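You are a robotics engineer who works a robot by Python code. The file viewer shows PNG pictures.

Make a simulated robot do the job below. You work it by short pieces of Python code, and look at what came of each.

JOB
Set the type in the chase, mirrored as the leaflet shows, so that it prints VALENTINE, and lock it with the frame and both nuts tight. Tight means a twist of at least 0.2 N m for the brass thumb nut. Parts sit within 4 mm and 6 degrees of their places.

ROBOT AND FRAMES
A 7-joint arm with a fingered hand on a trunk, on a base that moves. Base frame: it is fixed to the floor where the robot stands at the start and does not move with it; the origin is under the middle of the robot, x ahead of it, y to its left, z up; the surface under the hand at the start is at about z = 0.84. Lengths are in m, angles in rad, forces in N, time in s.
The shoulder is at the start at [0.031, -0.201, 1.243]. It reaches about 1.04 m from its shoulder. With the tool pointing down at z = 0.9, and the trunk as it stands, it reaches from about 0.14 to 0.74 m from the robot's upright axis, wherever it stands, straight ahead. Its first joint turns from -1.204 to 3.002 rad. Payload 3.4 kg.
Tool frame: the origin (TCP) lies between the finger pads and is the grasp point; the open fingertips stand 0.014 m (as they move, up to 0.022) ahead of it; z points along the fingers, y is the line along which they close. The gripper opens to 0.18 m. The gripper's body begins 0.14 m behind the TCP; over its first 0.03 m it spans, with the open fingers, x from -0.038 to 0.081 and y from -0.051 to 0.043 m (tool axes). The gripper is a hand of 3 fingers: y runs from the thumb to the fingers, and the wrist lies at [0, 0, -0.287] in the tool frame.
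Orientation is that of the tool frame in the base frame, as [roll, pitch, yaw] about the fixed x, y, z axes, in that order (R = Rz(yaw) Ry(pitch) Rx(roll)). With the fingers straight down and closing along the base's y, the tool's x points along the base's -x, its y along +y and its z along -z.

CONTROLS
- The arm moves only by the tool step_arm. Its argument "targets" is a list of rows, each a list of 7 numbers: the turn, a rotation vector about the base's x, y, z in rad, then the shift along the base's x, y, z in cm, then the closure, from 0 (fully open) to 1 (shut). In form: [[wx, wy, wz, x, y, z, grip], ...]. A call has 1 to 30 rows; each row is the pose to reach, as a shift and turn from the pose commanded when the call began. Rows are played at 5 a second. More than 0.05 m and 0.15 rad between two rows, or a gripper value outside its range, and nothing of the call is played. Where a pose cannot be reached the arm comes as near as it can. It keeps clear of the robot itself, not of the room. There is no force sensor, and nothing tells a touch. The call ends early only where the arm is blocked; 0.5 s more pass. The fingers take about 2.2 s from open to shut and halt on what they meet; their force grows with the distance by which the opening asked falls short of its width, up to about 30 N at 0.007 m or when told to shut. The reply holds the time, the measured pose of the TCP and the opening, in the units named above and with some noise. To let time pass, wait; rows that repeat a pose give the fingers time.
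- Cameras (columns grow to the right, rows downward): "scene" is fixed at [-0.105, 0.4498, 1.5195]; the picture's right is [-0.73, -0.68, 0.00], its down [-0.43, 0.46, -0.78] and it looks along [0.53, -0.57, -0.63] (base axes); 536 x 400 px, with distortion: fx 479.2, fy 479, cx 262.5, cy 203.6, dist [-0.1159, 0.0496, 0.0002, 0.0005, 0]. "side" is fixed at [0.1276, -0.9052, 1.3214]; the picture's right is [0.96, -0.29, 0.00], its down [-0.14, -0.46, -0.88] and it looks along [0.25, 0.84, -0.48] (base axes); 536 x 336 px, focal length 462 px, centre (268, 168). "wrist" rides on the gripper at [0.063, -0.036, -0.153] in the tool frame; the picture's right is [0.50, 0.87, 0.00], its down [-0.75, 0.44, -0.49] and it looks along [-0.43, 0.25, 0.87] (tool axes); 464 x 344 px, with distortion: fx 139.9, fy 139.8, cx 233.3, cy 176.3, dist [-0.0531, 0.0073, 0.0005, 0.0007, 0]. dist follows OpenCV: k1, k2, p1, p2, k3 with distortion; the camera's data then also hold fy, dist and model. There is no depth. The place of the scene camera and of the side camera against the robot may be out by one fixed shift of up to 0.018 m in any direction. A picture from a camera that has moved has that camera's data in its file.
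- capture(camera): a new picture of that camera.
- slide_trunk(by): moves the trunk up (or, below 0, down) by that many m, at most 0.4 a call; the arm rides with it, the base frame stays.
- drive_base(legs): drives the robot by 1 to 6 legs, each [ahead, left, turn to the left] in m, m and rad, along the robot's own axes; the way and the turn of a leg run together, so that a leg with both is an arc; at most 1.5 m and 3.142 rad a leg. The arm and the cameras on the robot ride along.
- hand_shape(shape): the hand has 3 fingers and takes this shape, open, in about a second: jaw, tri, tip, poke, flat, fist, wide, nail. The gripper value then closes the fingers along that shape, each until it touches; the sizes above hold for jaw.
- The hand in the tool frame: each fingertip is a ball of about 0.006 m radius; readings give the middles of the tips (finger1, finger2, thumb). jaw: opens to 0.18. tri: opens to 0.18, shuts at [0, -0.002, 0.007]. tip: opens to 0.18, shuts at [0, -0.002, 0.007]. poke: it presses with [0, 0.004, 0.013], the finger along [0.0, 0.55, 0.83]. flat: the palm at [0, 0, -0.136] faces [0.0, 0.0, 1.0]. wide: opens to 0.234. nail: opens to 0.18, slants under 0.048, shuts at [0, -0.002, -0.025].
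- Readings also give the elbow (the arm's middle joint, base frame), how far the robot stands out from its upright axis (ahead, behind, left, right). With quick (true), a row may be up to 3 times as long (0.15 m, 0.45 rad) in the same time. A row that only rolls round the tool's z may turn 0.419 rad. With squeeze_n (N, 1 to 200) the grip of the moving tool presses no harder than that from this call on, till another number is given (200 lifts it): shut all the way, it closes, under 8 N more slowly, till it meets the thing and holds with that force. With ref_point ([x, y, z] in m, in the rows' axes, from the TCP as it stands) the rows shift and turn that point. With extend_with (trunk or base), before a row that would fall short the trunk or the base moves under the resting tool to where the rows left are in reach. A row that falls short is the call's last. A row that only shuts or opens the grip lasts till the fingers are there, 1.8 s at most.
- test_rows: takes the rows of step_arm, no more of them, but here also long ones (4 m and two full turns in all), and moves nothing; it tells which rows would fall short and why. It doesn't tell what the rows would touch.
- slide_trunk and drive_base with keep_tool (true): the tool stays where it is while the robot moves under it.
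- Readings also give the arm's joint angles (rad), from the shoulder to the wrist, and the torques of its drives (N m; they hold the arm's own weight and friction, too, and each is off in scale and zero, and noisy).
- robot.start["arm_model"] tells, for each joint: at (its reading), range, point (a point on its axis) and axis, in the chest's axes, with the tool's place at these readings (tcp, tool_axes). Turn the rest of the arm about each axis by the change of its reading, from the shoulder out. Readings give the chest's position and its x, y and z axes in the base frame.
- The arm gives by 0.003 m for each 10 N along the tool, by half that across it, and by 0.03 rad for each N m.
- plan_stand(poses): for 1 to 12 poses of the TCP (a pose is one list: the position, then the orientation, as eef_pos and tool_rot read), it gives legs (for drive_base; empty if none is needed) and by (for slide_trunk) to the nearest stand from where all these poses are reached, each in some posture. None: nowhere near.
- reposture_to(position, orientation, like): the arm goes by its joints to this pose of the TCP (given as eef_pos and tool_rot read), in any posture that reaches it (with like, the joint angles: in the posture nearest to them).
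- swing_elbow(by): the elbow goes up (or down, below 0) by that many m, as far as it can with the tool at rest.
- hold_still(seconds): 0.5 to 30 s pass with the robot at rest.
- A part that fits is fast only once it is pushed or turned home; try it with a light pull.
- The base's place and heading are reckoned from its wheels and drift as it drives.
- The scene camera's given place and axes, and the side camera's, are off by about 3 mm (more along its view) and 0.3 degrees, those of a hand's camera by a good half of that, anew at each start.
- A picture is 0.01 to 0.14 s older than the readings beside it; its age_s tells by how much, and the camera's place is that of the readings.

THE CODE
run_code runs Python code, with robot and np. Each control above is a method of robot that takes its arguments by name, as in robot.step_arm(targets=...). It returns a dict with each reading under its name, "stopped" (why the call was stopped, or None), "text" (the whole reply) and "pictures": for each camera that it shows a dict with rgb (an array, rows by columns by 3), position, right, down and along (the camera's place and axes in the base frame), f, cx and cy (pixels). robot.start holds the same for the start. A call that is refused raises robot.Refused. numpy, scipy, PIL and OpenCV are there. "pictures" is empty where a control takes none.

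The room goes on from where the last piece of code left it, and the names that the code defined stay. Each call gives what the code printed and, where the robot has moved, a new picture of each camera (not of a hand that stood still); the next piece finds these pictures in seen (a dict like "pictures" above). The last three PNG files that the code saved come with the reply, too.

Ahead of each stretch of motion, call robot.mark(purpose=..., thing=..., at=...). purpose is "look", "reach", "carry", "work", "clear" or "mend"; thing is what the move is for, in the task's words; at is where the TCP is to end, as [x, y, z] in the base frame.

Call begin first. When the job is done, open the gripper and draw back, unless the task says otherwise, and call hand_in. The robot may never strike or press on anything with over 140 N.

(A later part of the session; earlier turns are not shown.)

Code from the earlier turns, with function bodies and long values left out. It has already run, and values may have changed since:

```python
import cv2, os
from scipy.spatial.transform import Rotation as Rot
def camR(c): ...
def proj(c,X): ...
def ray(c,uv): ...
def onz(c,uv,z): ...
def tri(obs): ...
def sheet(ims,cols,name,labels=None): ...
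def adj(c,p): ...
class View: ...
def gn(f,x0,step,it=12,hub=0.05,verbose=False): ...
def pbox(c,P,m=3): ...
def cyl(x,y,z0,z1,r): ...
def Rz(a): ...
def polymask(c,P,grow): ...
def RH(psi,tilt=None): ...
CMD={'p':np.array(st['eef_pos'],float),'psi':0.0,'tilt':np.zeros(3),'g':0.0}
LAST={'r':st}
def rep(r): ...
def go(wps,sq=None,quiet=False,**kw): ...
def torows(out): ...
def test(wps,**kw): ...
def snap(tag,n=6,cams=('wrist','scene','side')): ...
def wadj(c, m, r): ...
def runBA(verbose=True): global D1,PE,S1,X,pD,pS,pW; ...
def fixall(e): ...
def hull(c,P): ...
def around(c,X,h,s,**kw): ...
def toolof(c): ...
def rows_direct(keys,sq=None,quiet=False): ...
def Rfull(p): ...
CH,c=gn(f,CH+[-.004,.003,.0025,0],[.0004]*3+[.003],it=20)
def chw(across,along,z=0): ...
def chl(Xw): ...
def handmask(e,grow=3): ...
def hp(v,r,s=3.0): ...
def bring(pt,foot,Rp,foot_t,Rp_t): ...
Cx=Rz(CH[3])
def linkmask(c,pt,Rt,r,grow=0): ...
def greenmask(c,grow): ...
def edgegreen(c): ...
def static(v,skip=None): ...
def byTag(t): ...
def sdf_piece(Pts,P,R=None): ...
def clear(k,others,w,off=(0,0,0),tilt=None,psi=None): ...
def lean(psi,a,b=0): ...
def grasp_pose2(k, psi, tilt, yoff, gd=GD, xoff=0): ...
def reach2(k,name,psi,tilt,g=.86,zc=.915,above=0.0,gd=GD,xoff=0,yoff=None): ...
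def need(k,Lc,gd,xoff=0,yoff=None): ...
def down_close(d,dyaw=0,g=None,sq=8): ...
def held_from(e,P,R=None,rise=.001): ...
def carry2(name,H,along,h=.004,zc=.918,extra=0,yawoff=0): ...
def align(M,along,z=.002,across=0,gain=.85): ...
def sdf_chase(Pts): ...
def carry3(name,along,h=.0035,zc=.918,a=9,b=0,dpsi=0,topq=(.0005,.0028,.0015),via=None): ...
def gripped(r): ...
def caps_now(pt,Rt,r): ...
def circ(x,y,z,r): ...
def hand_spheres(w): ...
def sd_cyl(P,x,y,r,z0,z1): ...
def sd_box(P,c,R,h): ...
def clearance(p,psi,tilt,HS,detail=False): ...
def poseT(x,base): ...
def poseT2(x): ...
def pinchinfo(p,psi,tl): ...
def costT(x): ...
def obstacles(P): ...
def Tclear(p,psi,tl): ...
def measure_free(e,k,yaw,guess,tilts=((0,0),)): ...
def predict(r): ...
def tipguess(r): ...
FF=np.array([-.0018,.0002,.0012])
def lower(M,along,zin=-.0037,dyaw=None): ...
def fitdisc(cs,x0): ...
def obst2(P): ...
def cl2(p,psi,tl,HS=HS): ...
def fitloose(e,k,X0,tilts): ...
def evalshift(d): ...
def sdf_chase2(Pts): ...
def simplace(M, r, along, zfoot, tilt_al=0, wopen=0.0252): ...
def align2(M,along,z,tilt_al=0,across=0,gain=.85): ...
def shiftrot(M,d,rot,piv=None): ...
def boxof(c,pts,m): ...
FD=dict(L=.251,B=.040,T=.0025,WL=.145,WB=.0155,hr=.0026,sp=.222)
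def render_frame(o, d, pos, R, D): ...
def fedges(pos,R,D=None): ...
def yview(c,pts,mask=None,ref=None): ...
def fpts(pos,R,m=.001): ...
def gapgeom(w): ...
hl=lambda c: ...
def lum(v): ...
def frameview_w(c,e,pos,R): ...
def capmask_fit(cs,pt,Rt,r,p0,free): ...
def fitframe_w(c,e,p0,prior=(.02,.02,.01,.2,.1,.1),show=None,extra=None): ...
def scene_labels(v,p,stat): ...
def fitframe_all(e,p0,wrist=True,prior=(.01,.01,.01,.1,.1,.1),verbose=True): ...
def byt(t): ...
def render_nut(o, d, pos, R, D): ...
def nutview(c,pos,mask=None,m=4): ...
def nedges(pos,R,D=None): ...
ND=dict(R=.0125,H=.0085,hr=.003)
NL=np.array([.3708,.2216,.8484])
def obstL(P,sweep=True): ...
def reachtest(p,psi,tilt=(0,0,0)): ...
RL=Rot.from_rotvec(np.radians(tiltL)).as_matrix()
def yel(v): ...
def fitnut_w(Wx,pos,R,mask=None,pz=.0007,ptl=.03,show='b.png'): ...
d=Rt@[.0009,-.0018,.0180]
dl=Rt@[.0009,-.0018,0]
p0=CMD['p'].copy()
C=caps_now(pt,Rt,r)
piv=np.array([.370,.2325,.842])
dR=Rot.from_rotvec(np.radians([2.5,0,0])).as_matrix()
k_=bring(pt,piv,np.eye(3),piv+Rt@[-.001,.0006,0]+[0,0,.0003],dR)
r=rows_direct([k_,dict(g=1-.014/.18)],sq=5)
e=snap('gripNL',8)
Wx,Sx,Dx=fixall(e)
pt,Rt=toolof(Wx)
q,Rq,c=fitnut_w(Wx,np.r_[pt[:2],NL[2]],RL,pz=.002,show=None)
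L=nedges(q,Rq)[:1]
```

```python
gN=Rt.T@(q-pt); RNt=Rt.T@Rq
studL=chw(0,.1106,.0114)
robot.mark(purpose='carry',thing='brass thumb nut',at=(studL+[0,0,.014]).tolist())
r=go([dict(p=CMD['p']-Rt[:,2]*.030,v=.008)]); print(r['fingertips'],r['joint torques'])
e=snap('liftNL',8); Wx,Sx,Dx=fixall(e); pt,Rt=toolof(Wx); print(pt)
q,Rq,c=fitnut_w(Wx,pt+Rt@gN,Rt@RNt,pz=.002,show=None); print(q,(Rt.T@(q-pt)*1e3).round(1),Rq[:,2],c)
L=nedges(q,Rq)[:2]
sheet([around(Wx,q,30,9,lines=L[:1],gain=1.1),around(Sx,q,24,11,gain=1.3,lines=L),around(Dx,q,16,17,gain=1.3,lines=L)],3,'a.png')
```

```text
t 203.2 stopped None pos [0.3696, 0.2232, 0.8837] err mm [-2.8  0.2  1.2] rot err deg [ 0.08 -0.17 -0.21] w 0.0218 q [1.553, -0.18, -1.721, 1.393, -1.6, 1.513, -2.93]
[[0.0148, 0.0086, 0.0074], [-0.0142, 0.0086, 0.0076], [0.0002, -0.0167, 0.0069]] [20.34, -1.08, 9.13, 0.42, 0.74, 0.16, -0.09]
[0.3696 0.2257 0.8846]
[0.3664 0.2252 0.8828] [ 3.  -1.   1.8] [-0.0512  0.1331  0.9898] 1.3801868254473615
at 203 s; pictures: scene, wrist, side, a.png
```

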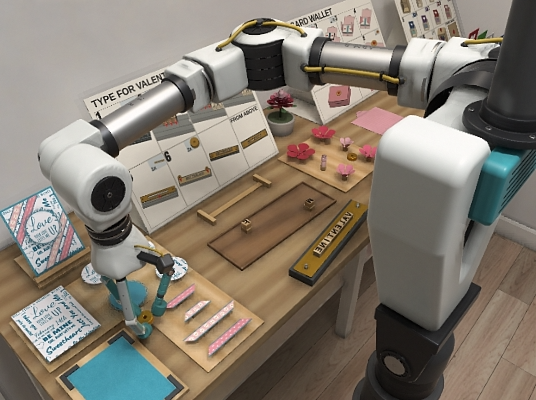

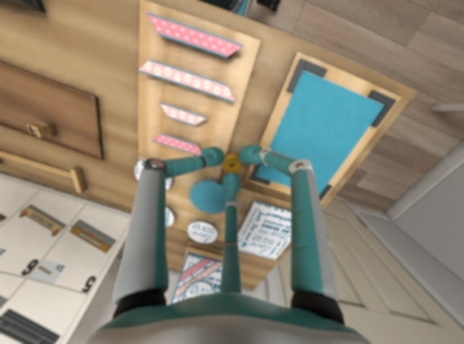

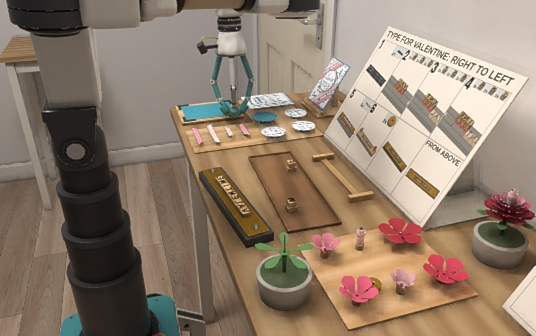

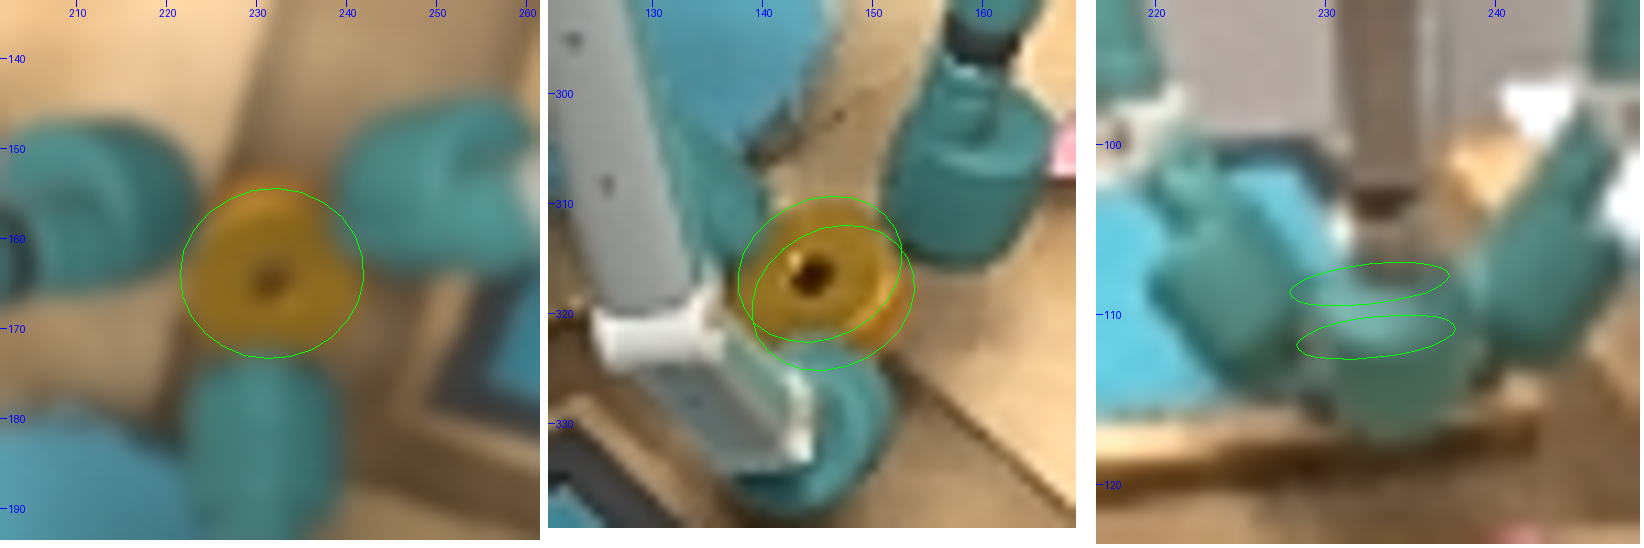

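```python
gN=np.array([.0003,.0005,.006]); psiS=322.
def rottilt(tilt,dpsi): return Rz(np.radians(dpsi))@np.array(tilt,float)
tl=rottilt([2.0,0,0],psiS-348.5); Rh=RH(psiS,tl); tgt=studL+[0,0,.003+ND['H']]-Rh@gN; c=tgt-FF; p0=CMD['p'].copy(); u=c-p0; u[2]=0; u/=np.linalg.norm(u)
wps=[dict(p=np.r_[(p0+u*.02)[:2],.90],v=.02),dict(p=np.r_[(c-u*.02)[:2],.902],psi=psiS,tilt=tl,v=.035),dict(p=c+[0,0,.009],v=.014),dict(p=c,v=.005)]
test(wps); r=go(wps); print(r['fingertips'])
e=snap('hoverNL',10); Wx,Sx,Dx=fixall(e); pt,Rt=toolof(Wx); print((chl(pt)*1e3).round(1))
q=pt+Rt@gN; L=nedges(q,np.eye(3))
sheet([around(Wx,q,45,6,lines=L[:1],gain=1.0),around(Sx,q,18,15,gain=1.4,lines=L),around(Dx,q,18,15,gain=1.3,lines=L)],3,'a.png')
```

```text
14 rows: every row is in reach
t 206.4 stopped None pos [0.2562, -0.0592, 0.8866] err mm [-1.7  1.3  2.7] rot err deg [-0.12  0.09  0.32] w 0.0214 q [1.552, 0.618, -1.785, 2.391, -1.801, 1.414, -2.26]
[[0.0148, 0.0086, 0.0074], [-0.0142, 0.0086, 0.0076], [0.0005, -0.0164, 0.0075]]
[  1.7 112.4  28.8]
at 206 s; pictures: scene, wrist, side, a.png
```

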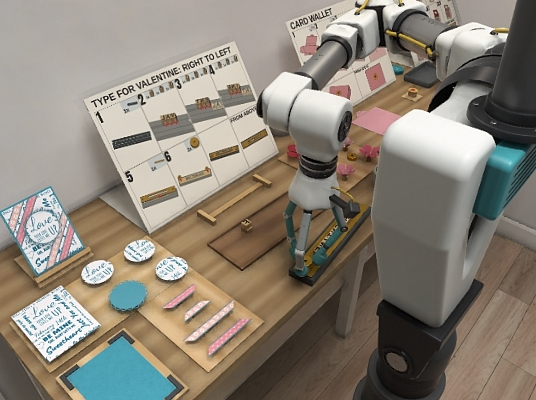

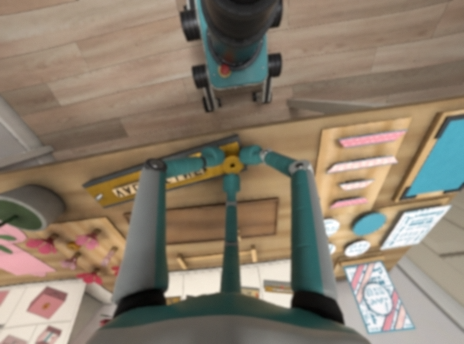

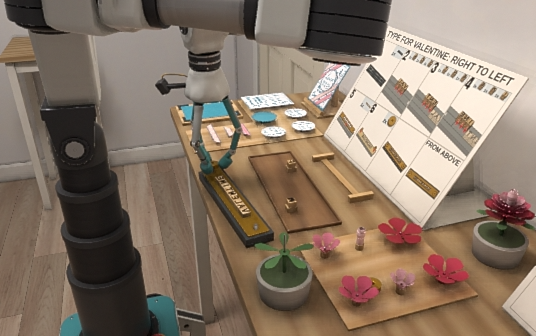

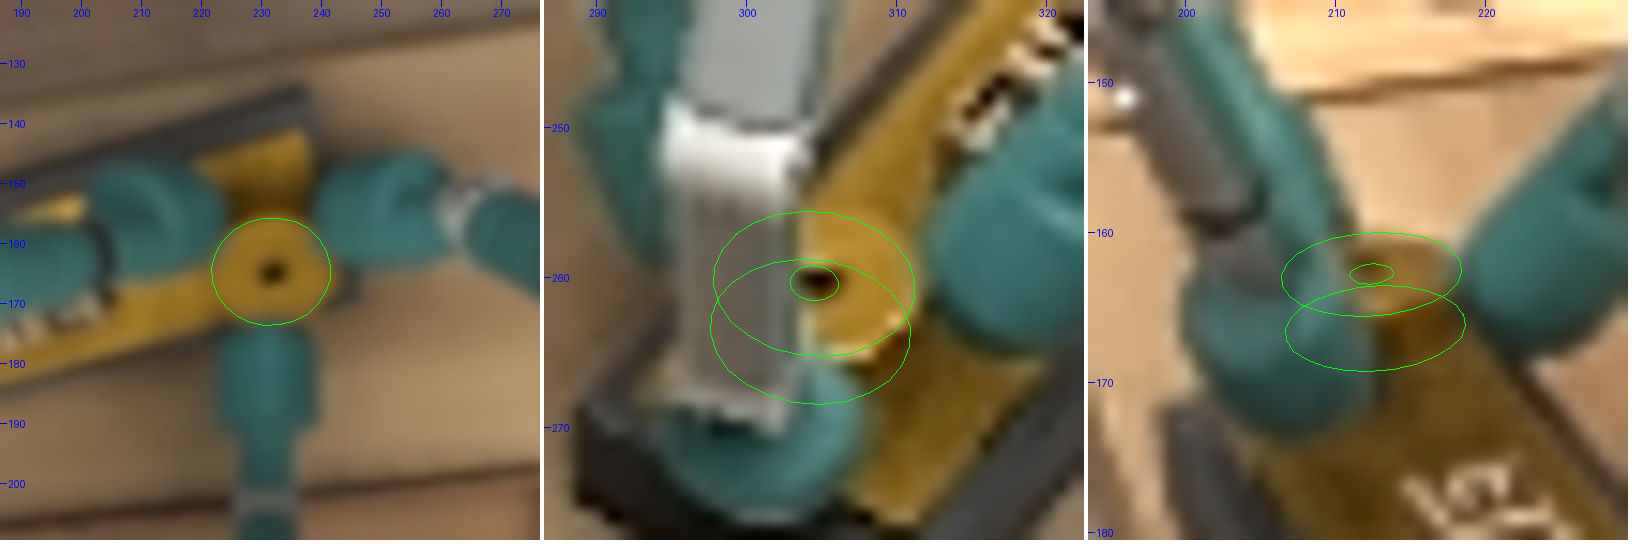

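```python
FRAME=np.r_[chw(-.0001,.0005,.0032),CH[3]+np.radians(.1),0,0]; FD['T']=.003
static0=static if 'static0' not in globals() else static0
def static(v,skip=None):
    static0(v,skip); lab,t,_,_=render_frame(v.o,v.d,FRAME[:3],Rfull(FRAME),FD); fl=np.array([0,1,2,3,0,4,0,5])[lab]; m=(fl>0)&(t<v.st+.0003)
    v.slab=np.where(m,fl,v.slab); v.st=np.where(m,t,v.st)
def locwrist(e,held=None,span=.11):
    c=wadj(e['wrist'],pW,e['r']); pt,Rt=toolof(c); a0=chl(pt)[1]; lo,hi=max(-.134,a0-span),min(.134,a0+span)
    dense=np.array([chw(a,b,z) for a,z in((-.029,0),(-.029,-.017),(.029,-.017),(.029,0)) for b in np.linspace(lo,hi,15)])
    m=polymask(c,dense,1)*handmask(e,1)*greenmask(c,2)
    if held is not None: m=m*(1-polymask(c,held,2))
    v=View(c,pbox(c,dense,3),3,1.15,m); sel=cv2.resize(cv2.dilate(v.w,np.ones((9,9))),None,fx=3,fy=3,interpolation=cv2.INTER_NEAREST)>0; dc=v.dc[sel]
    def cam(p):
        R=Rz(p[3]); d=adj(c,np.r_[0,0,0,0,0,p[3]]); d['position']=pt+R@(c['position']-pt)+p[:3]; return d
    class T: pass
    def f(p):
        cc=cam(p); u=T(); u.o=cc['position']; u.d=(dc@camR(cc)).astype(np.float32); static(u); lab=np.zeros(sel.shape,int); lab[sel]=u.slab
        return np.r_[hp(v,v.fit(lab,22,smooth=(0,3,10))),p[:3]/.0015*.08,p[3]/.003*.08]
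    p,cs=gn(f,np.zeros(4),[.0004]*3+[.003],it=8,hub=.03)
    return cam(p),p,v
def darkspot(c,uv,rad=3.0):
    im=np.asarray(c['rgb'],np.float32).mean(-1); uv=np.array(uv,float)
    for it in range(5):
        yy,xx=np.mgrid[int(uv[1])-6:int(uv[1])+8,int(uv[0])-6:int(uv[0])+8]; a=im[yy,xx]; rr=np.hypot(xx-uv[0],yy-uv[1])
        bg=np.median(a[(rr>rad)&(rr<rad+1.6)]); w=np.clip(bg*.92-a,0,None)*(rr<rad+.5); uv=np.array([(w*xx).sum(),(w*yy).sum()])/w.sum()
    return uv
Wc,pc,v=locwrist(e,cyl(q[0],q[1],q[2]-.009,q[2]+.001,.0135)); ptc,Rtc=toolof(Wc); print('camfix',(pc*1e3).round(1),'tcp',(chl(ptc)*1e3).round(1))
uW=darkspot(Wc,(231.7,164.8),3.5); uS=darkspot(Sx,(305,260),2.2); print(uW,uS)
Hn,res=tri([(Wc,uW),(Sx,uS)]); print('hole',(chl(Hn)*1e3).round(2),res,'tool',(Rtc.T@(Hn-ptc)*1e3).round(1))
for z in(.0225,.0235,.0245): print(z,(chl(onz(Wc,uW,CH[2]+z))*1e3).round(2),(chl(onz(Sx,uS,CH[2]+z))*1e3).round(2))
v.show(5).save('b.png')
L=nedges(Hn,np.eye(3))
sheet([around(Wc,q,22,12,lines=L,gain=1.3),around(Sx,q,14,19,gain=1.4,lines=L),around(Dx,q,14,19,gain=1.5,lines=L)],3,'a.png')
```

```text
camfix [-0.4 -1.1 -1.2  4.6] tcp [  1.2 111.3  27.7]
[232.0747 164.9599] [304.7661 260.374 ]
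hole [  1.44 112.51  22.35] [array([0.07, 0.27]), array([0.14, 0.12])] tool [0.7 0.9 5.3]
0.0225 [  0.99 112.55  22.5 ] [  1.75 112.51  22.5 ]
0.0235 [  0.52 112.65  23.5 ] [  1.29 113.38  23.5 ]
0.0245 [  0.06 112.76  24.5 ] [  0.84 114.26  24.5 ]
at 206 s; pictures: b.png, a.png
```

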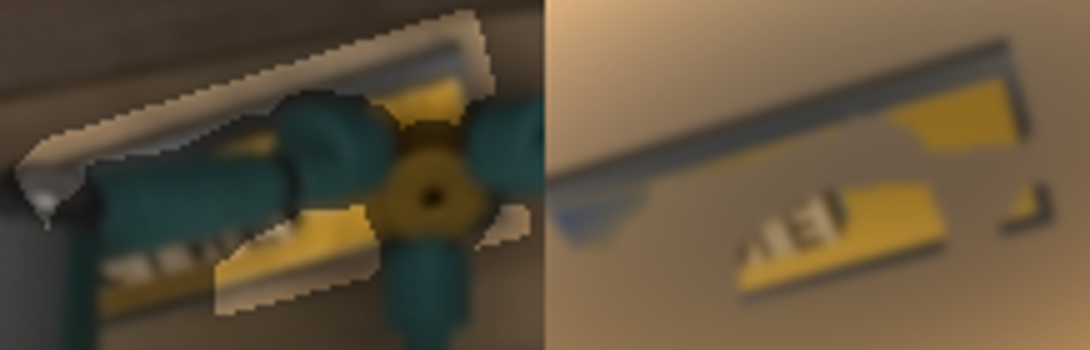

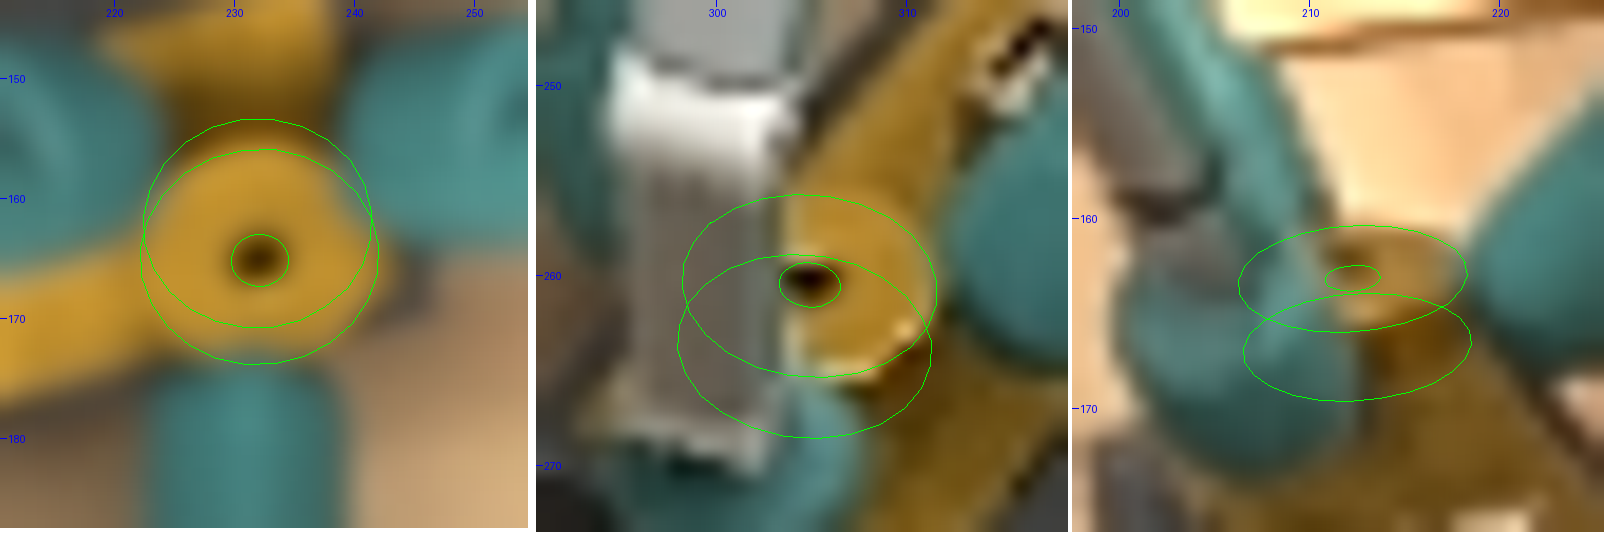

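```python
e_=byt('relF'); Wr,pcr,v=locwrist(e_,span=.14); print(pcr*1e3); _,Sr,Dr=fixall(e_)
def studl(al,ac=0,r_=.0022): return [[chw(ac+r_*np.cos(t),al+r_*np.sin(t),z) for t in np.linspace(0,6.3,17)] for z in(.0114,.0032)]
SF=fixall(byt('overF'))
ims=[around(Wr,chw(0,.1106,.008),9,22,lines=studl(.1106),gain=.9),around(Sr,chw(0,.1106,.008),7,28,lines=studl(.1106),gain=1.3),around(Dr,chw(0,.1106,.008),7,28,lines=studl(.1106),gain=1.2),around(SF[1],chw(0,.1106,.008),7,28,lines=studl(.1106),gain=1.5),
around(Wr,chw(0,-.1106,.008),9,22,lines=studl(-.1106),gain=1.1),around(SF[1],chw(0,-.1106,.008),7,28,lines=studl(-.1106),gain=1.5),around(Dr,chw(0,-.1106,.008),7,28,lines=studl(-.1106),gain=1.2),around(SF[2],chw(0,-.1106,.008),7,28,lines=studl(-.1106),gain=1.5)]
sheet(ims,4,'a.png')
```

```text
[-0.755  -0.4058  0.3889  1.5094]
at 206 s; pictures: a.png
```

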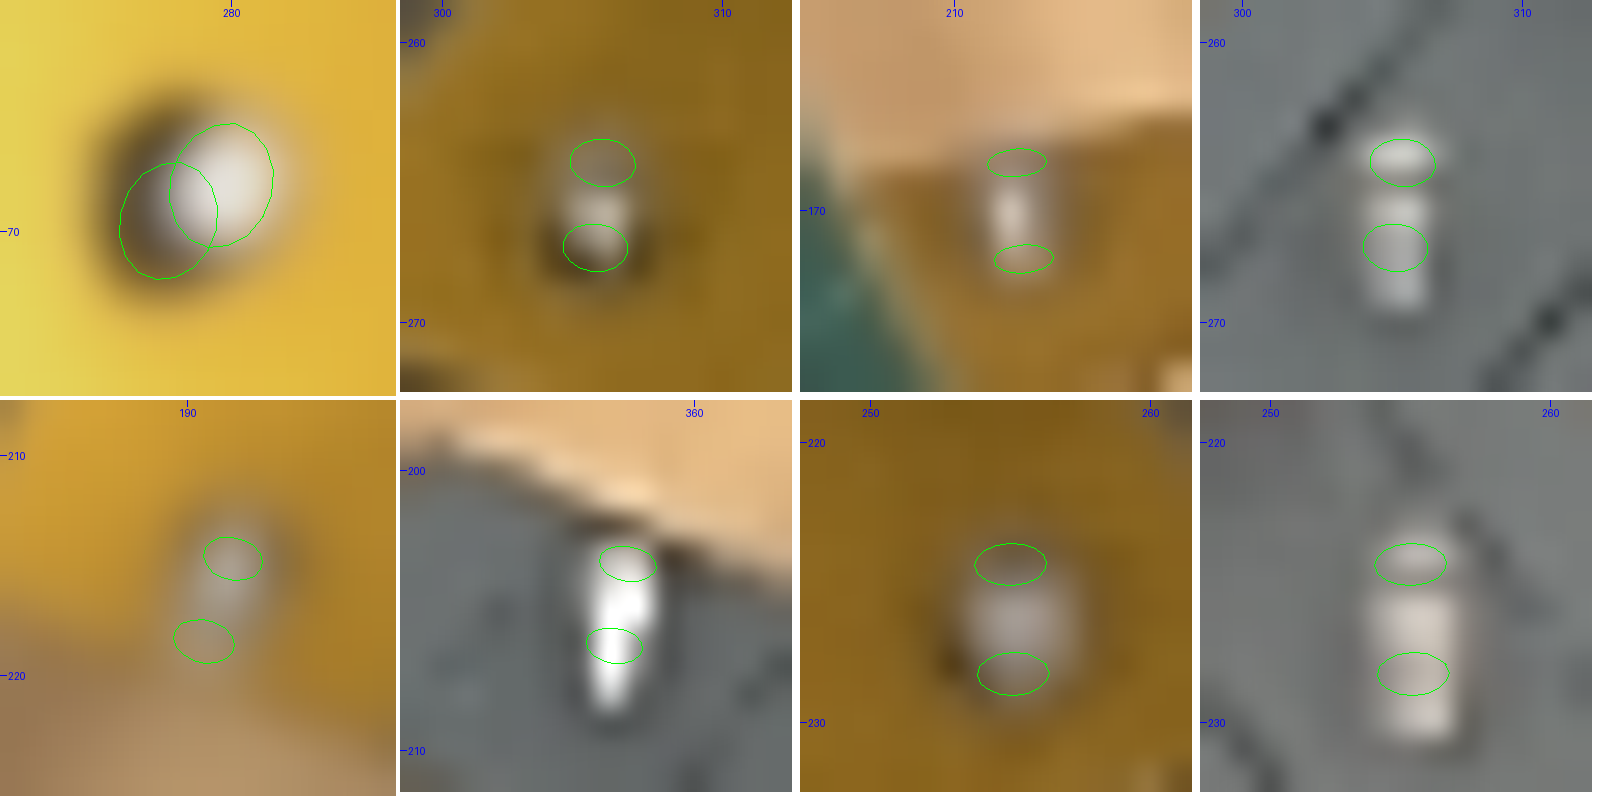

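```python
def nutmeas(e,al,gN,show=True,useS=True):
    Wx,Sx,Dx=fixall(e); pt,Rt=toolof(Wx); q=pt+Rt@gN
    Wc,pc,v=locwrist(e,cyl(q[0],q[1],q[2]-.009,q[2]+.001,.0135)); pt,Rt=toolof(Wc); q=pt+Rt@gN
    uW=darkspot(Wc,proj(Wc,q),3.5); rW=ray(Wc,uW); Hn=Wc['position']+rW*((q-Wc['position'])@Rt[:,2])/(rW@Rt[:,2])
    print('camfix',(pc*1e3).round(1),'tcp',(chl(pt)*1e3).round(1),'read',(chl(e['r']['eef_pos'])*1e3).round(1),'cmd',(chl(e['cmd']['p'])*1e3).round(1),'uW',uW.round(2),'hole-stud',((chl(Hn)-[0,al,0])*1e3).round(2))
    print('torques',e['r']['joint torques'],e['r']['fingertips'])
    if show:
        L=nedges(Hn,np.eye(3)); sheet([around(Wc,q,22,12,lines=[L[0],L[2]],gain=1.2),around(Sx,q,14,19,gain=1.4,lines=L),around(Dx,q,14,19,gain=1.5,lines=L)],3,'a.png')
    return dict(H=Hn,pt=pt,Rt=Rt,Wc=Wc,S=Sx,D=Dx)
gN=np.array([.0005,.0008,.0055])
p0=CMD['p'].copy(); d=Cx@[-.0013,-.0018,-.0018]
r=rows_direct([dict(p=p0+d*[.7,.7,.3]),dict(p=p0+d*[1,1,.7]),dict(p=p0+d)])
N1=nutmeas(snap('hoverNL2',10),.1106,gN)
```

```text
t 207.3 stopped None pos [0.2544, -0.0609, 0.8849] err mm [-2.5  1.5  2.8] rot err deg [-0.03  0.02  0.32] w 0.0214 q [1.548, 0.625, -1.789, 2.398, -1.808, 1.414, -2.258]
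camfix [-0.5  0.6 -2.2  4.9] tcp [ -0.1 109.   24.3] read [ -2.  109.5  28.7] cmd [  0.2 107.6  25.9] uW [232.1  165.02] hole-stud [-0.04 -0.39 18.83]
torques [15.57, -0.29, 6.15, 2.57, 0.53, -0.08, -0.06] [[0.0148, 0.0086, 0.0074], [-0.0142, 0.0086, 0.0076], [0.0005, -0.0164, 0.0075]]
at 207 s; pictures: scene, wrist, side, a.png
```

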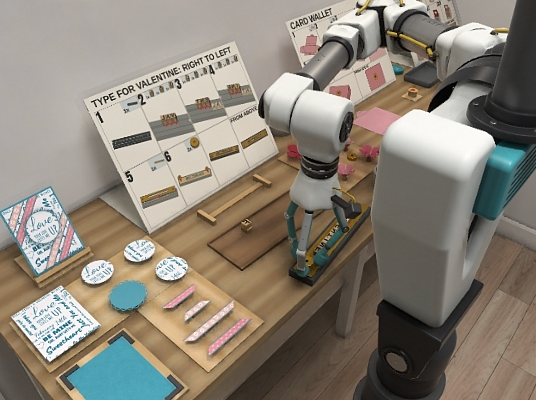

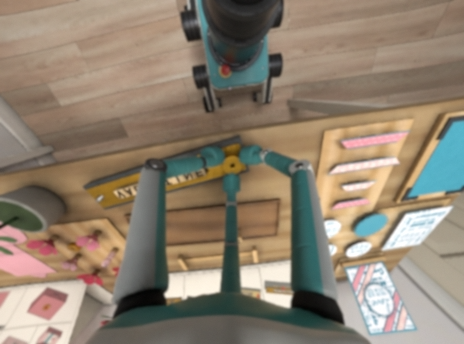

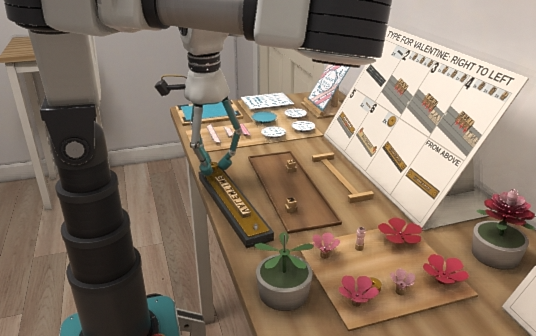

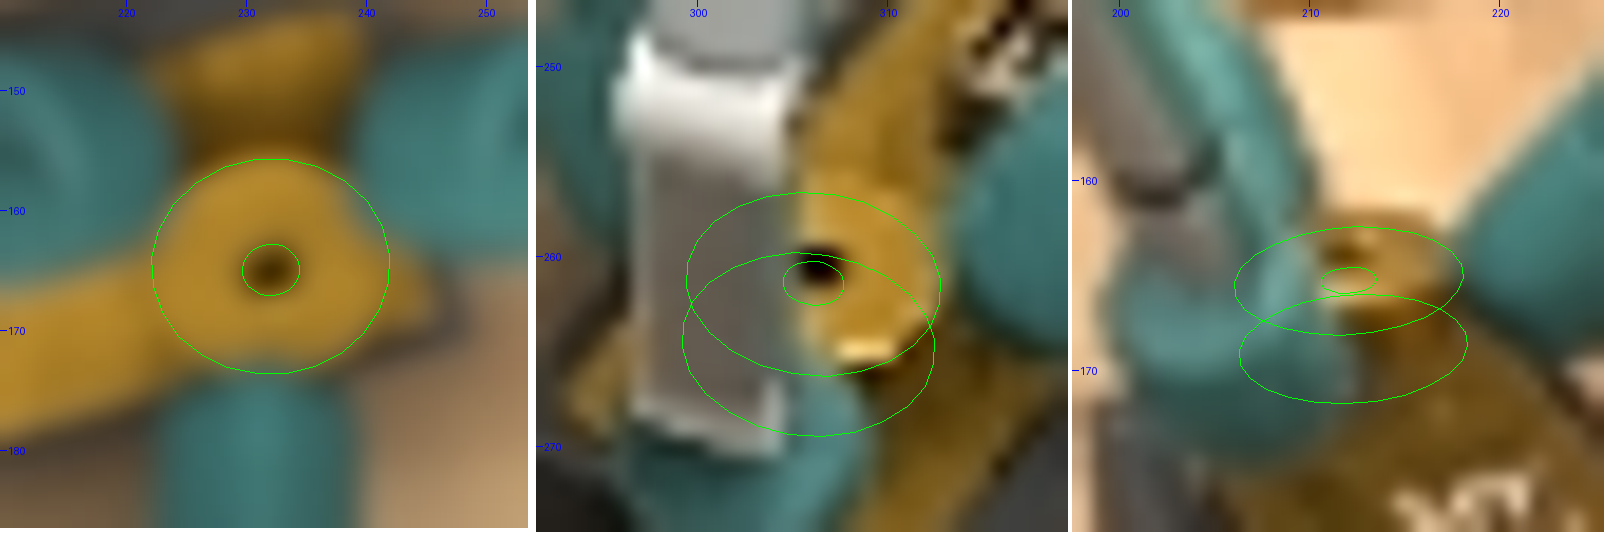

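```python
def holetri(N,al,uS=None,uD=None):
    uW=darkspot(N['Wc'],proj(N['Wc'],N['H']),3.5); obs=[(N['Wc'],uW)]
    if uS is not None: uS=darkspot(N['S'],uS,2.0); obs.append((N['S'],uS))
    if uD is not None: obs.append((N['D'],np.array(uD,float)))
    Hn,res=tri(obs); print('hole-stud',((chl(Hn)-[0,al,0])*1e3).round(2),res,uS); return Hn
holetri(N1,.1106,(306.2,260.5)); holetri(N1,.1106,(306.2,260.5),(212,163.9))
print((chl(tri([(N1['S'],np.array([306.2,260.5])),(N1['D'],np.array([212,163.9]))])[0])*1e3).round(1))
```

```text
hole-stud [-0.75 -0.14 21.41] [array([0.09, 0.35]), array([0.18, 0.16])] [306.2706 260.516 ]
hole-stud [-0.48 -0.13 21.6 ] [array([0.16, 0.6 ]), array([0.06, 0.04]), array([-0.26,  0.17])] [306.2706 260.516 ]
[ -0.1 110.5  21.8]
at 207 s; pictures: none, as the robot has not moved
```

```python
p0=CMD['p'].copy(); d=Cx@[.0004,.0001,-.0034]
r=rows_direct([dict(p=p0+d*[1,1,.3]),dict(p=p0+d*[1,1,.65]),dict(p=p0+d)])
e=snap('onNL',10); N1=nutmeas(e,.1106,gN)
Hn=holetri(N1,.1106,proj(N1['S'],chw(0,.1106,.019)))
```

```text
t 208.2 stopped None pos [0.2562, -0.0605, 0.88] err mm [-1.   1.8  1.3] rot err deg [-0.12  0.09  0.32] w 0.0214 q [1.541, 0.623, -1.794, 2.393, -1.817, 1.41, -2.26]
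camfix [ 0.6  0.6 -1.5  4.7] tcp [  0.1 109.4  22.1] read [ -0.2 109.6  23.8] cmd [  0.6 107.7  22.5] uW [232.11 164.94] hole-stud [ 0.08  0.08 16.6 ]
torques [15.33, 0.03, 6.58, 1.94, 0.58, 0.05, 0.06] [[0.0148, 0.0086, 0.0074], [-0.0142, 0.0086, 0.0076], [0.0005, -0.0164, 0.0075]]
hole-stud [ 0.09  0.16 17.7 ] [array([0.09, 0.37]), array([0.19, 0.17])] [305.6665 261.8138]
at 208 s; pictures: scene, wrist, side, a.png
```

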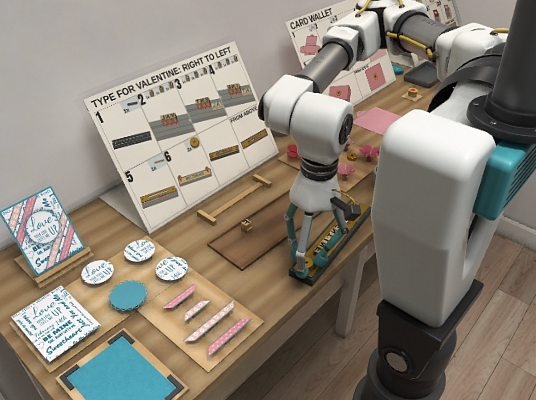

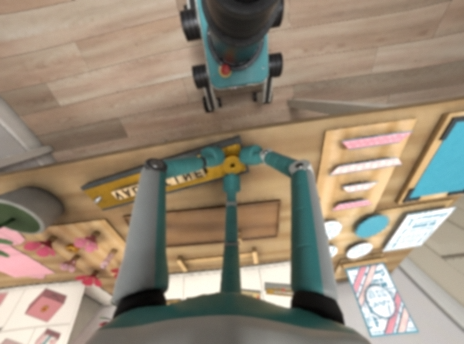

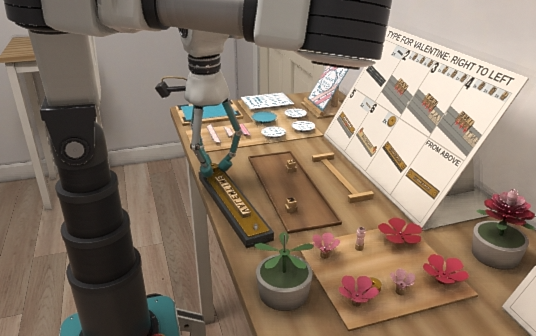

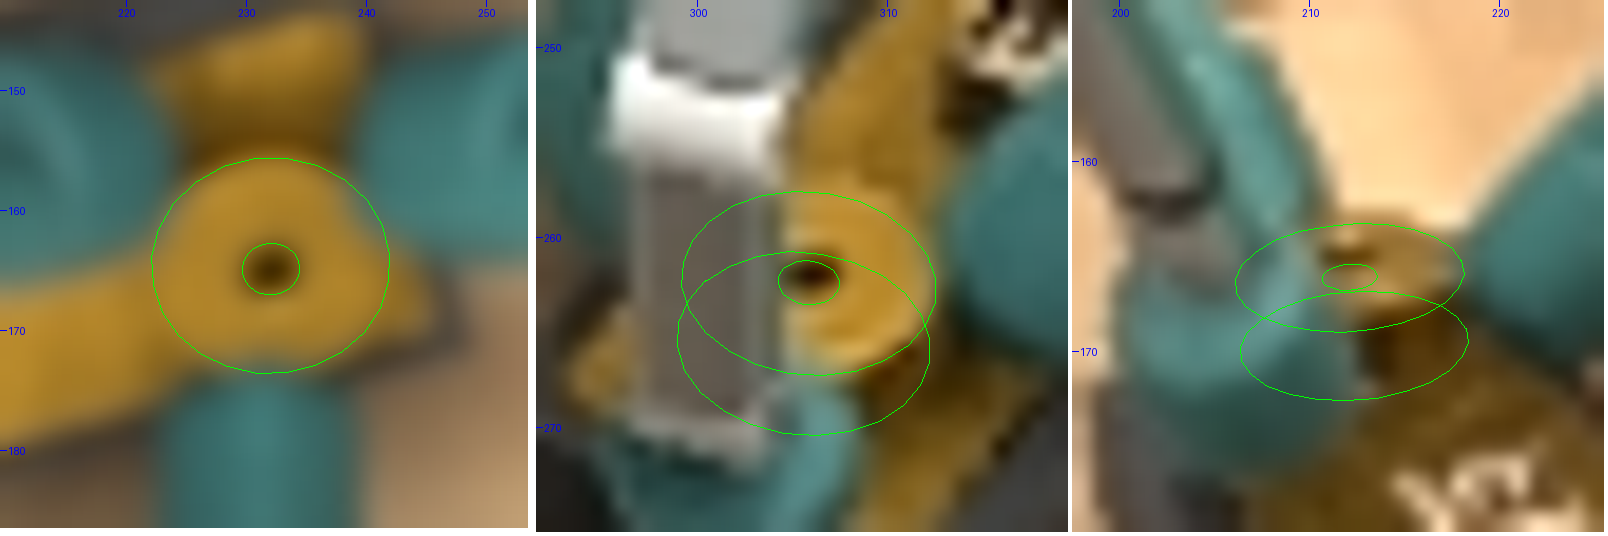

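```python
p0=CMD['p'].copy(); d=np.array([0,0,-.003])
r=rows_direct([dict(p=p0+d*.35),dict(p=p0+d*.7),dict(p=p0+d)])
e=snap('onNL2',10); N1=nutmeas(e,.1106,gN)
Hn=holetri(N1,.1106,proj(N1['S'],chw(0,.1106,.016)))
```

```text
t 208.9 stopped None pos [0.2561, -0.0616, 0.8788] err mm [-1.1  0.7  3.1] rot err deg [-0.03  0.02  0.32] w 0.0214 q [1.538, 0.625, -1.798, 2.391, -1.824, 1.408, -2.262]
camfix [ 0.6  0.4 -1.4  4.1] tcp [  0.3 109.5  19.8] read [ -0.5 108.6  22.6] cmd [  0.6 107.7  19.5] uW [231.87 165.15] hole-stud [ 0.47 -0.24 14.31]
torques [14.98, -0.1, 5.96, 1.77, 0.39, -0.01, -0.01] [[0.0148, 0.0086, 0.0074], [-0.0142, 0.0086, 0.0076], [-0.0004, -0.0167, 0.0064]]
hole-stud [ 0.15 -0.1  15.87] [array([0.07, 0.29]), array([0.15, 0.14])] [305.6938 262.44  ]
at 209 s; pictures: scene, wrist, side, a.png
```

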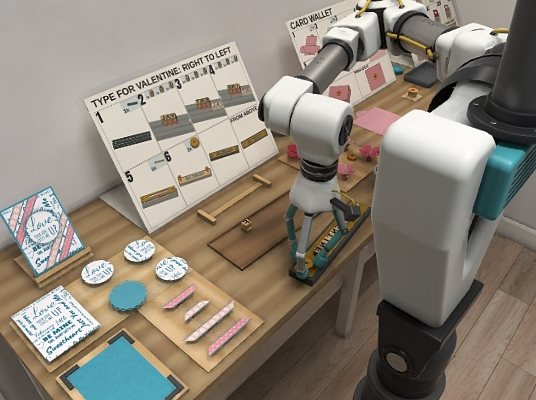

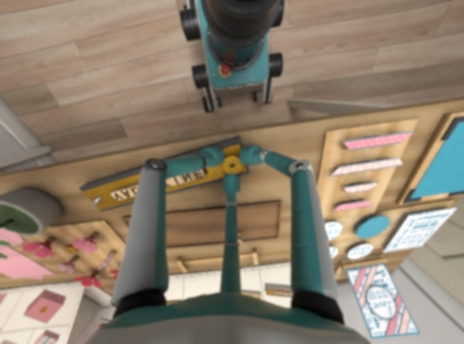

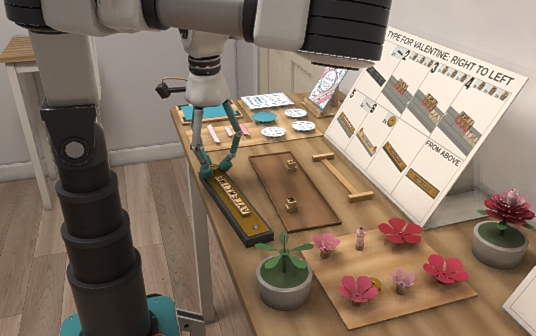

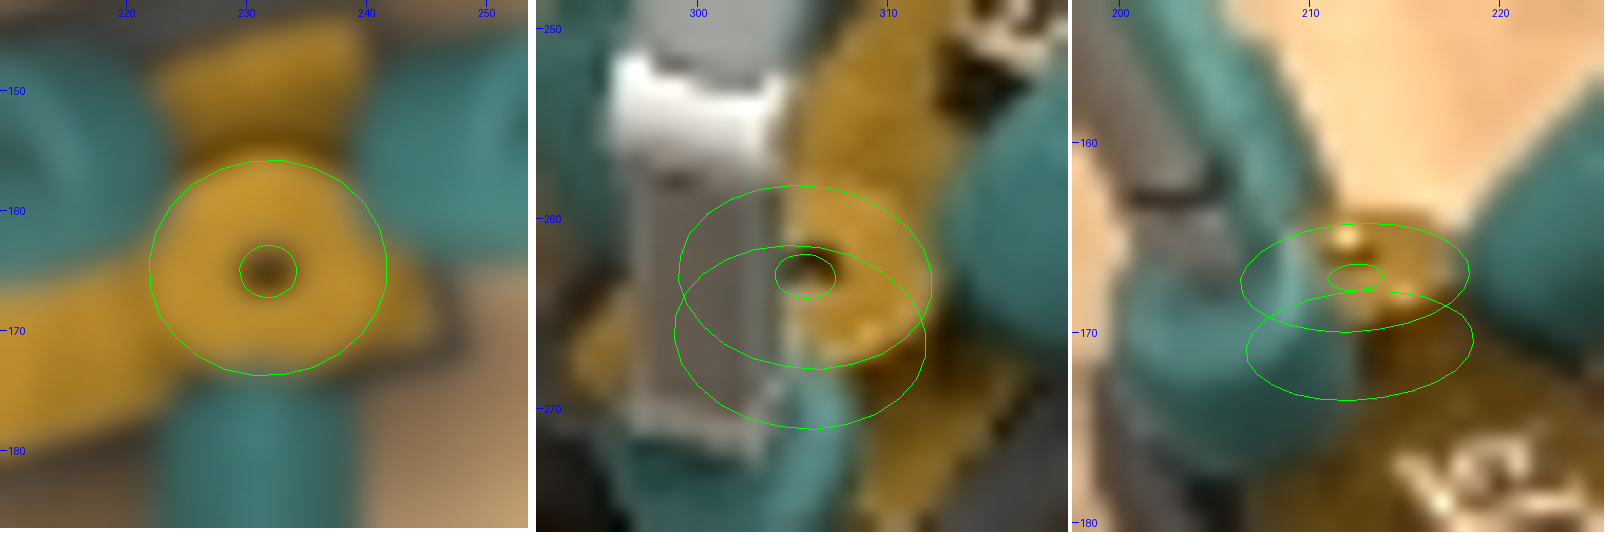

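```python
def turn(dpsi,dz,off=(0,0),step=20,precess=True,sq=None,tilt_end=None,lead=[]):
    # roll the hand about the vertical axis through the point off (tool x,y)
    n=int(np.ceil(abs(dpsi)/step))+1; s=np.linspace(0,1,n+1)[1:]; w=np.ones(n); w[0]=w[-1]=.5; s=np.cumsum(w)/w.sum()
    ax=CMD['p']+RH(CMD['psi'],CMD['tilt'])@[off[0],off[1],.009]; out=list(lead); g=out[-1][7] if out else CMD['g']
    for a in s:
        psi=CMD['psi']+dpsi*a; tl=rottilt(CMD['tilt'],dpsi*a) if precess else CMD['tilt']
        if tilt_end is not None: tl=tl*(1-a)+np.array(tilt_end)*a
        out.append(np.r_[ax+[0,0,dz*a]-RH(psi,tl)@[off[0],off[1],.009],psi,tl,g])
    return out
def play(out,sq=None,quick=True):
    r=robot.step_arm(targets=torows(out),**({'quick':True} if quick else {}),**({'squeeze_n':sq} if sq else {})); k=out[-1]
    CMD.update(p=k[:3].copy(),psi=k[3],tilt=k[4:7].copy(),g=k[7]); LAST['r']=r
    if r['stopped']: print(r['text'])
    rep(r); return r
out=turn(-305,-.001,off=(.0005,.0008)); print(np.round(torows(out),2)[[0,5,8,9,10,-1]])
print(robot.test_rows(targets=torows(out))['text'].split('\n')[0])
```

```text
[[ 0.    0.   -0.17 -0.02  0.01 -0.    0.92]
 [ 0.   -0.   -1.83 -0.09  0.18 -0.03  0.92]
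 [ 0.    0.   -2.83  0.01  0.25 -0.05  0.92]
 [ 0.   -0.   -3.16  0.05  0.24 -0.06  0.92]
 [ 0.   -0.   -3.49  0.09  0.23 -0.07  0.92]
 [ 0.   -0.   -5.32  0.11  0.03 -0.1   0.92]]
every row is in reach
at 209 s; pictures: scene, wrist, side
```

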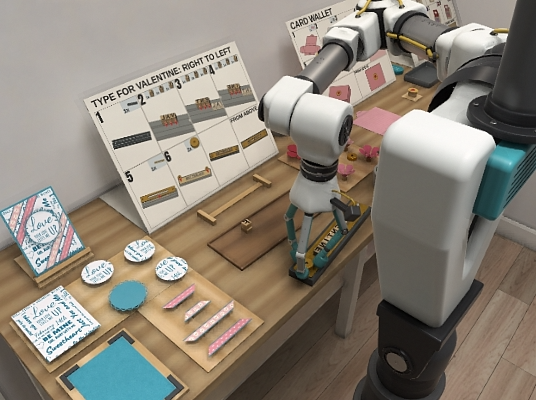

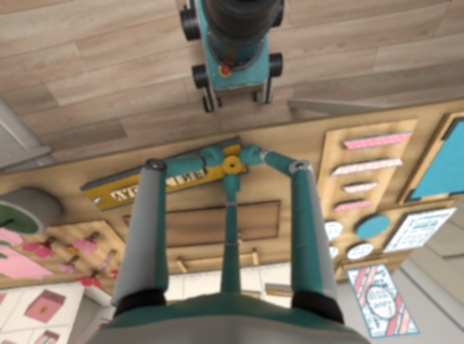

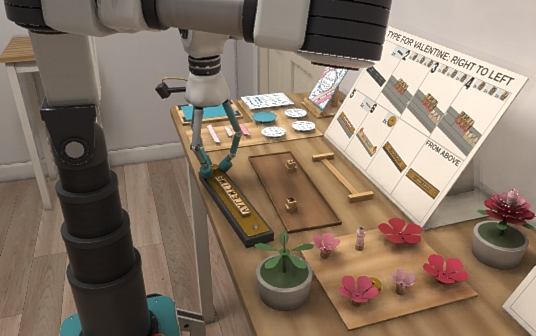

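```python
robot.mark(purpose='work',thing='brass thumb nut',at=chw(0,.1106,.020).tolist())
r=play(turn(-298,-.001,off=(.0004,.0006)))
e=snap('turnL1',10); N1=nutmeas(e,.1106,gN)
```

```text
t 212.6 stopped None pos [0.2559, -0.0608, 0.8772] err mm [-2.3  1.1  2.5] rot err deg [0.18 0.08 0.15] w 0.0221 q [1.079, 0.656, -1.316, 2.377, -1.902, 1.777, 2.779]
camfix [ 1.1  0.4 -0.3  2.9] tcp [ -0.1 110.4  19.4] read [ -0.5 109.4  21. ] cmd [  1.6 107.9  18.5] uW [231.19 165.97] hole-stud [ 0.63  0.57 13.95]
torques [13.34, 2.21, 5.76, 3.01, 0.69, -0.31, -0.01] [[0.0134, 0.0085, 0.0057], [-0.0148, 0.0066, 0.0068], [-0.0004, -0.0167, 0.0064]]
at 213 s; pictures: scene, wrist, side, a.png
```

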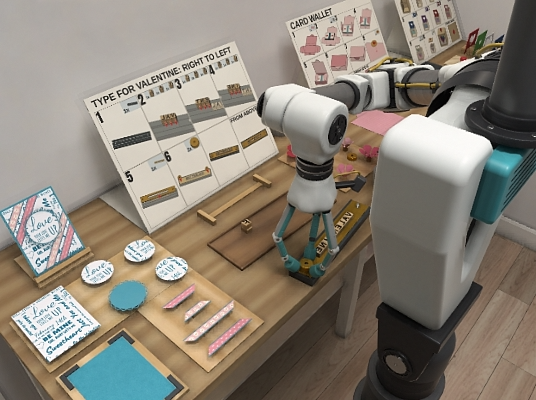

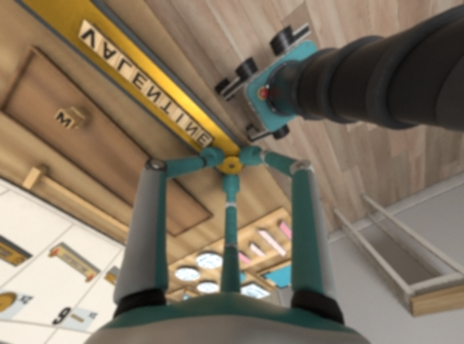

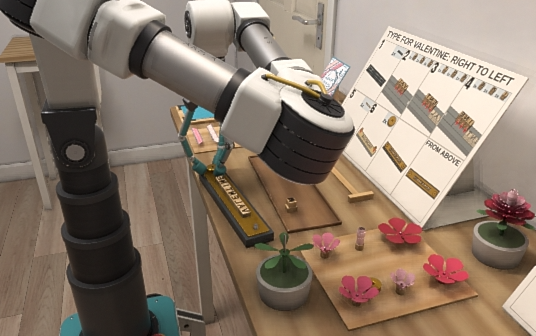

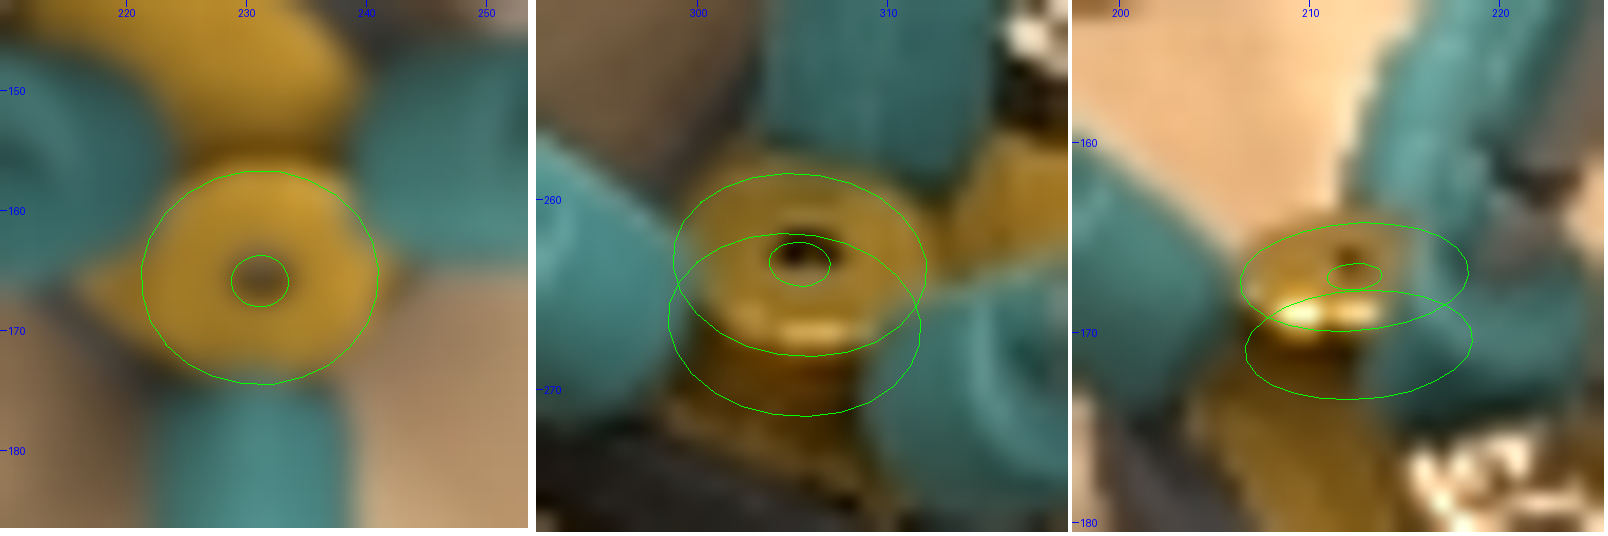

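```python
print(r['text'])
def nutheight(e,al,z0,H=None,show='a.png',ac=0):
    Wx,Sx,Dx=fixall(e); pt,Rt=toolof(Wx); pos=chw(ac,al,z0); out=[]; ims=[]
    for c in(Sx,Dx):
        m=edgegreen(c)*linkmask(c,pt,Rt,e['r'])*greenmask(c,1); v=lum(nutview(c,pos,m,m=3)); v.sig=.3; static(v); out.append(v)
    def f(q):
        rs=[]
        for v in out:
            lab,t=render_nut(v.o,v.d,chw(q[1],al+q[2],q[0]),np.eye(3),{**ND,'H':H or ND['H']}); rs.append(v.fit(np.where(lab>0,lab+21,v.slab),26,smooth=(22,)))
        return np.r_[np.concatenate(rs),(q[1]-ac)/.0004*.05,q[2]/.0004*.05]
    q,c=min((gn(f,[z0+dz,ac,0],[.0003]*3,it=12,hub=.05) for dz in(-.001,0,.001)),key=lambda o:o[1]); f(q)
    if show: sheet([v.show(10) for v in out],2,show)
    return (q*1e3).round(2),round(c,3)
for t in('onNL','onNL2','turnL1'): print(t,nutheight(byt(t),.1106,.016))
```

```text
time_s: 212.6
eef_pos: [0.2559, -0.0608, 0.8772]
tool_rot: [3.104, -0.007, -2.72]
width: 0.0221
shape: jaw
fingertips: [[0.0134, 0.0085, 0.0057], [-0.0148, 0.0066, 0.0068], [-0.0004, -0.0167, 0.0064]]
joint angles: [1.079, 0.656, -1.316, 2.377, -1.902, 1.777, 2.779]
joint torques: [13.34, 2.21, 5.76, 3.01, 0.69, -0.31, -0.01]
elbow: [0.315, -0.4095, 1.0929]
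joints allow a turn about the tool's z of: [0.349, -5.934]
trunk travel left (down, up): [-0.356, 0.186]
robot x, y, heading: [0.0033, -0.0033, 0.0]
stands out: [0.404, 0.256, 0.238, 0.49]
chest position: [0.0141, -0.0054, 1.2487]
chest axes: [[0.9993, 0.0001, -0.0364], [0.0, 1.0, 0.0036], [0.0364, -0.0036, 0.9993]]
onNL (array([18.64, -0.75,  0.06]), np.float64(0.983))
onNL2 (array([16.36, -0.64, -0.07]), np.float64(1.061))
turnL1 (array([15.06,  0.02, -0.15]), np.float64(1.032))
at 213 s; pictures: a.png
```

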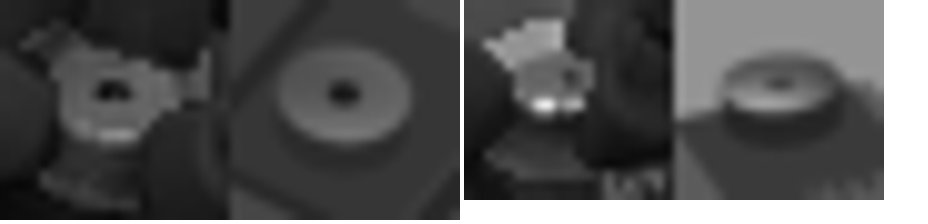

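```python
GO=1-.032/.18; GS=1-.012/.18
def unwind(psi_to,p_to,step=24,g=GO):
    p0=CMD['p']; dpsi=psi_to-CMD['psi']; n=int(np.ceil(abs(dpsi)/step))+1; w=np.ones(n); w[0]=w[-1]=.5; s=np.cumsum(w)/w.sum()
    out=[np.r_[p0,CMD['psi'],CMD['tilt'],g]]
    for a in s:
        b=min(1,a*2.5); out.append(np.r_[p0+(p_to-p0)*b+[0,0,.0008*np.sin(np.pi*a)],CMD['psi']+dpsi*a,CMD['tilt']*(1-b),g])
    return out
r=play(unwind(340,chw(.0008,.1087,.0195)))
print(r['elbow'],r['fingertips'])
e=snap('backL1',8); N1=nutmeas(e,.1106,np.array([0,0,.005])); print(nutheight(e,.1106,.015,show='b.png'))
```

```text
t 217.3 stopped None pos [0.2556, -0.0608, 0.8771] err mm [-1.7  0.5  1.4] rot err deg [ 0.14  0.13 -0.03] w 0.0334 q [1.592, 0.586, -1.847, 2.368, -1.782, 1.382, -2.559]
[0.3657, -0.3874, 1.2404] [[0.0186, 0.0111, 0.0069], [-0.0203, 0.0115, 0.0065], [-0.0003, -0.0235, 0.0065]]
camfix [ 0.1  0.4 -0.2  2.4] tcp [ -0.6 109.2  20.1] read [ -0.8 109.4  20.9] cmd [  0.8 108.7  19.5] uW [231.74 166.12] hole-stud [ 0.32 -0.82 15.15]
torques [16.57, 0.55, 6.56, 1.37, 0.72, 0.07, -0.09] [[0.0186, 0.0111, 0.0069], [-0.0203, 0.0115, 0.0065], [-0.0003, -0.0235, 0.0065]]
(array([15.41,  0.33,  0.28]), np.float64(0.721))
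at 217 s; pictures: scene, wrist, side, a.png, b.png
```

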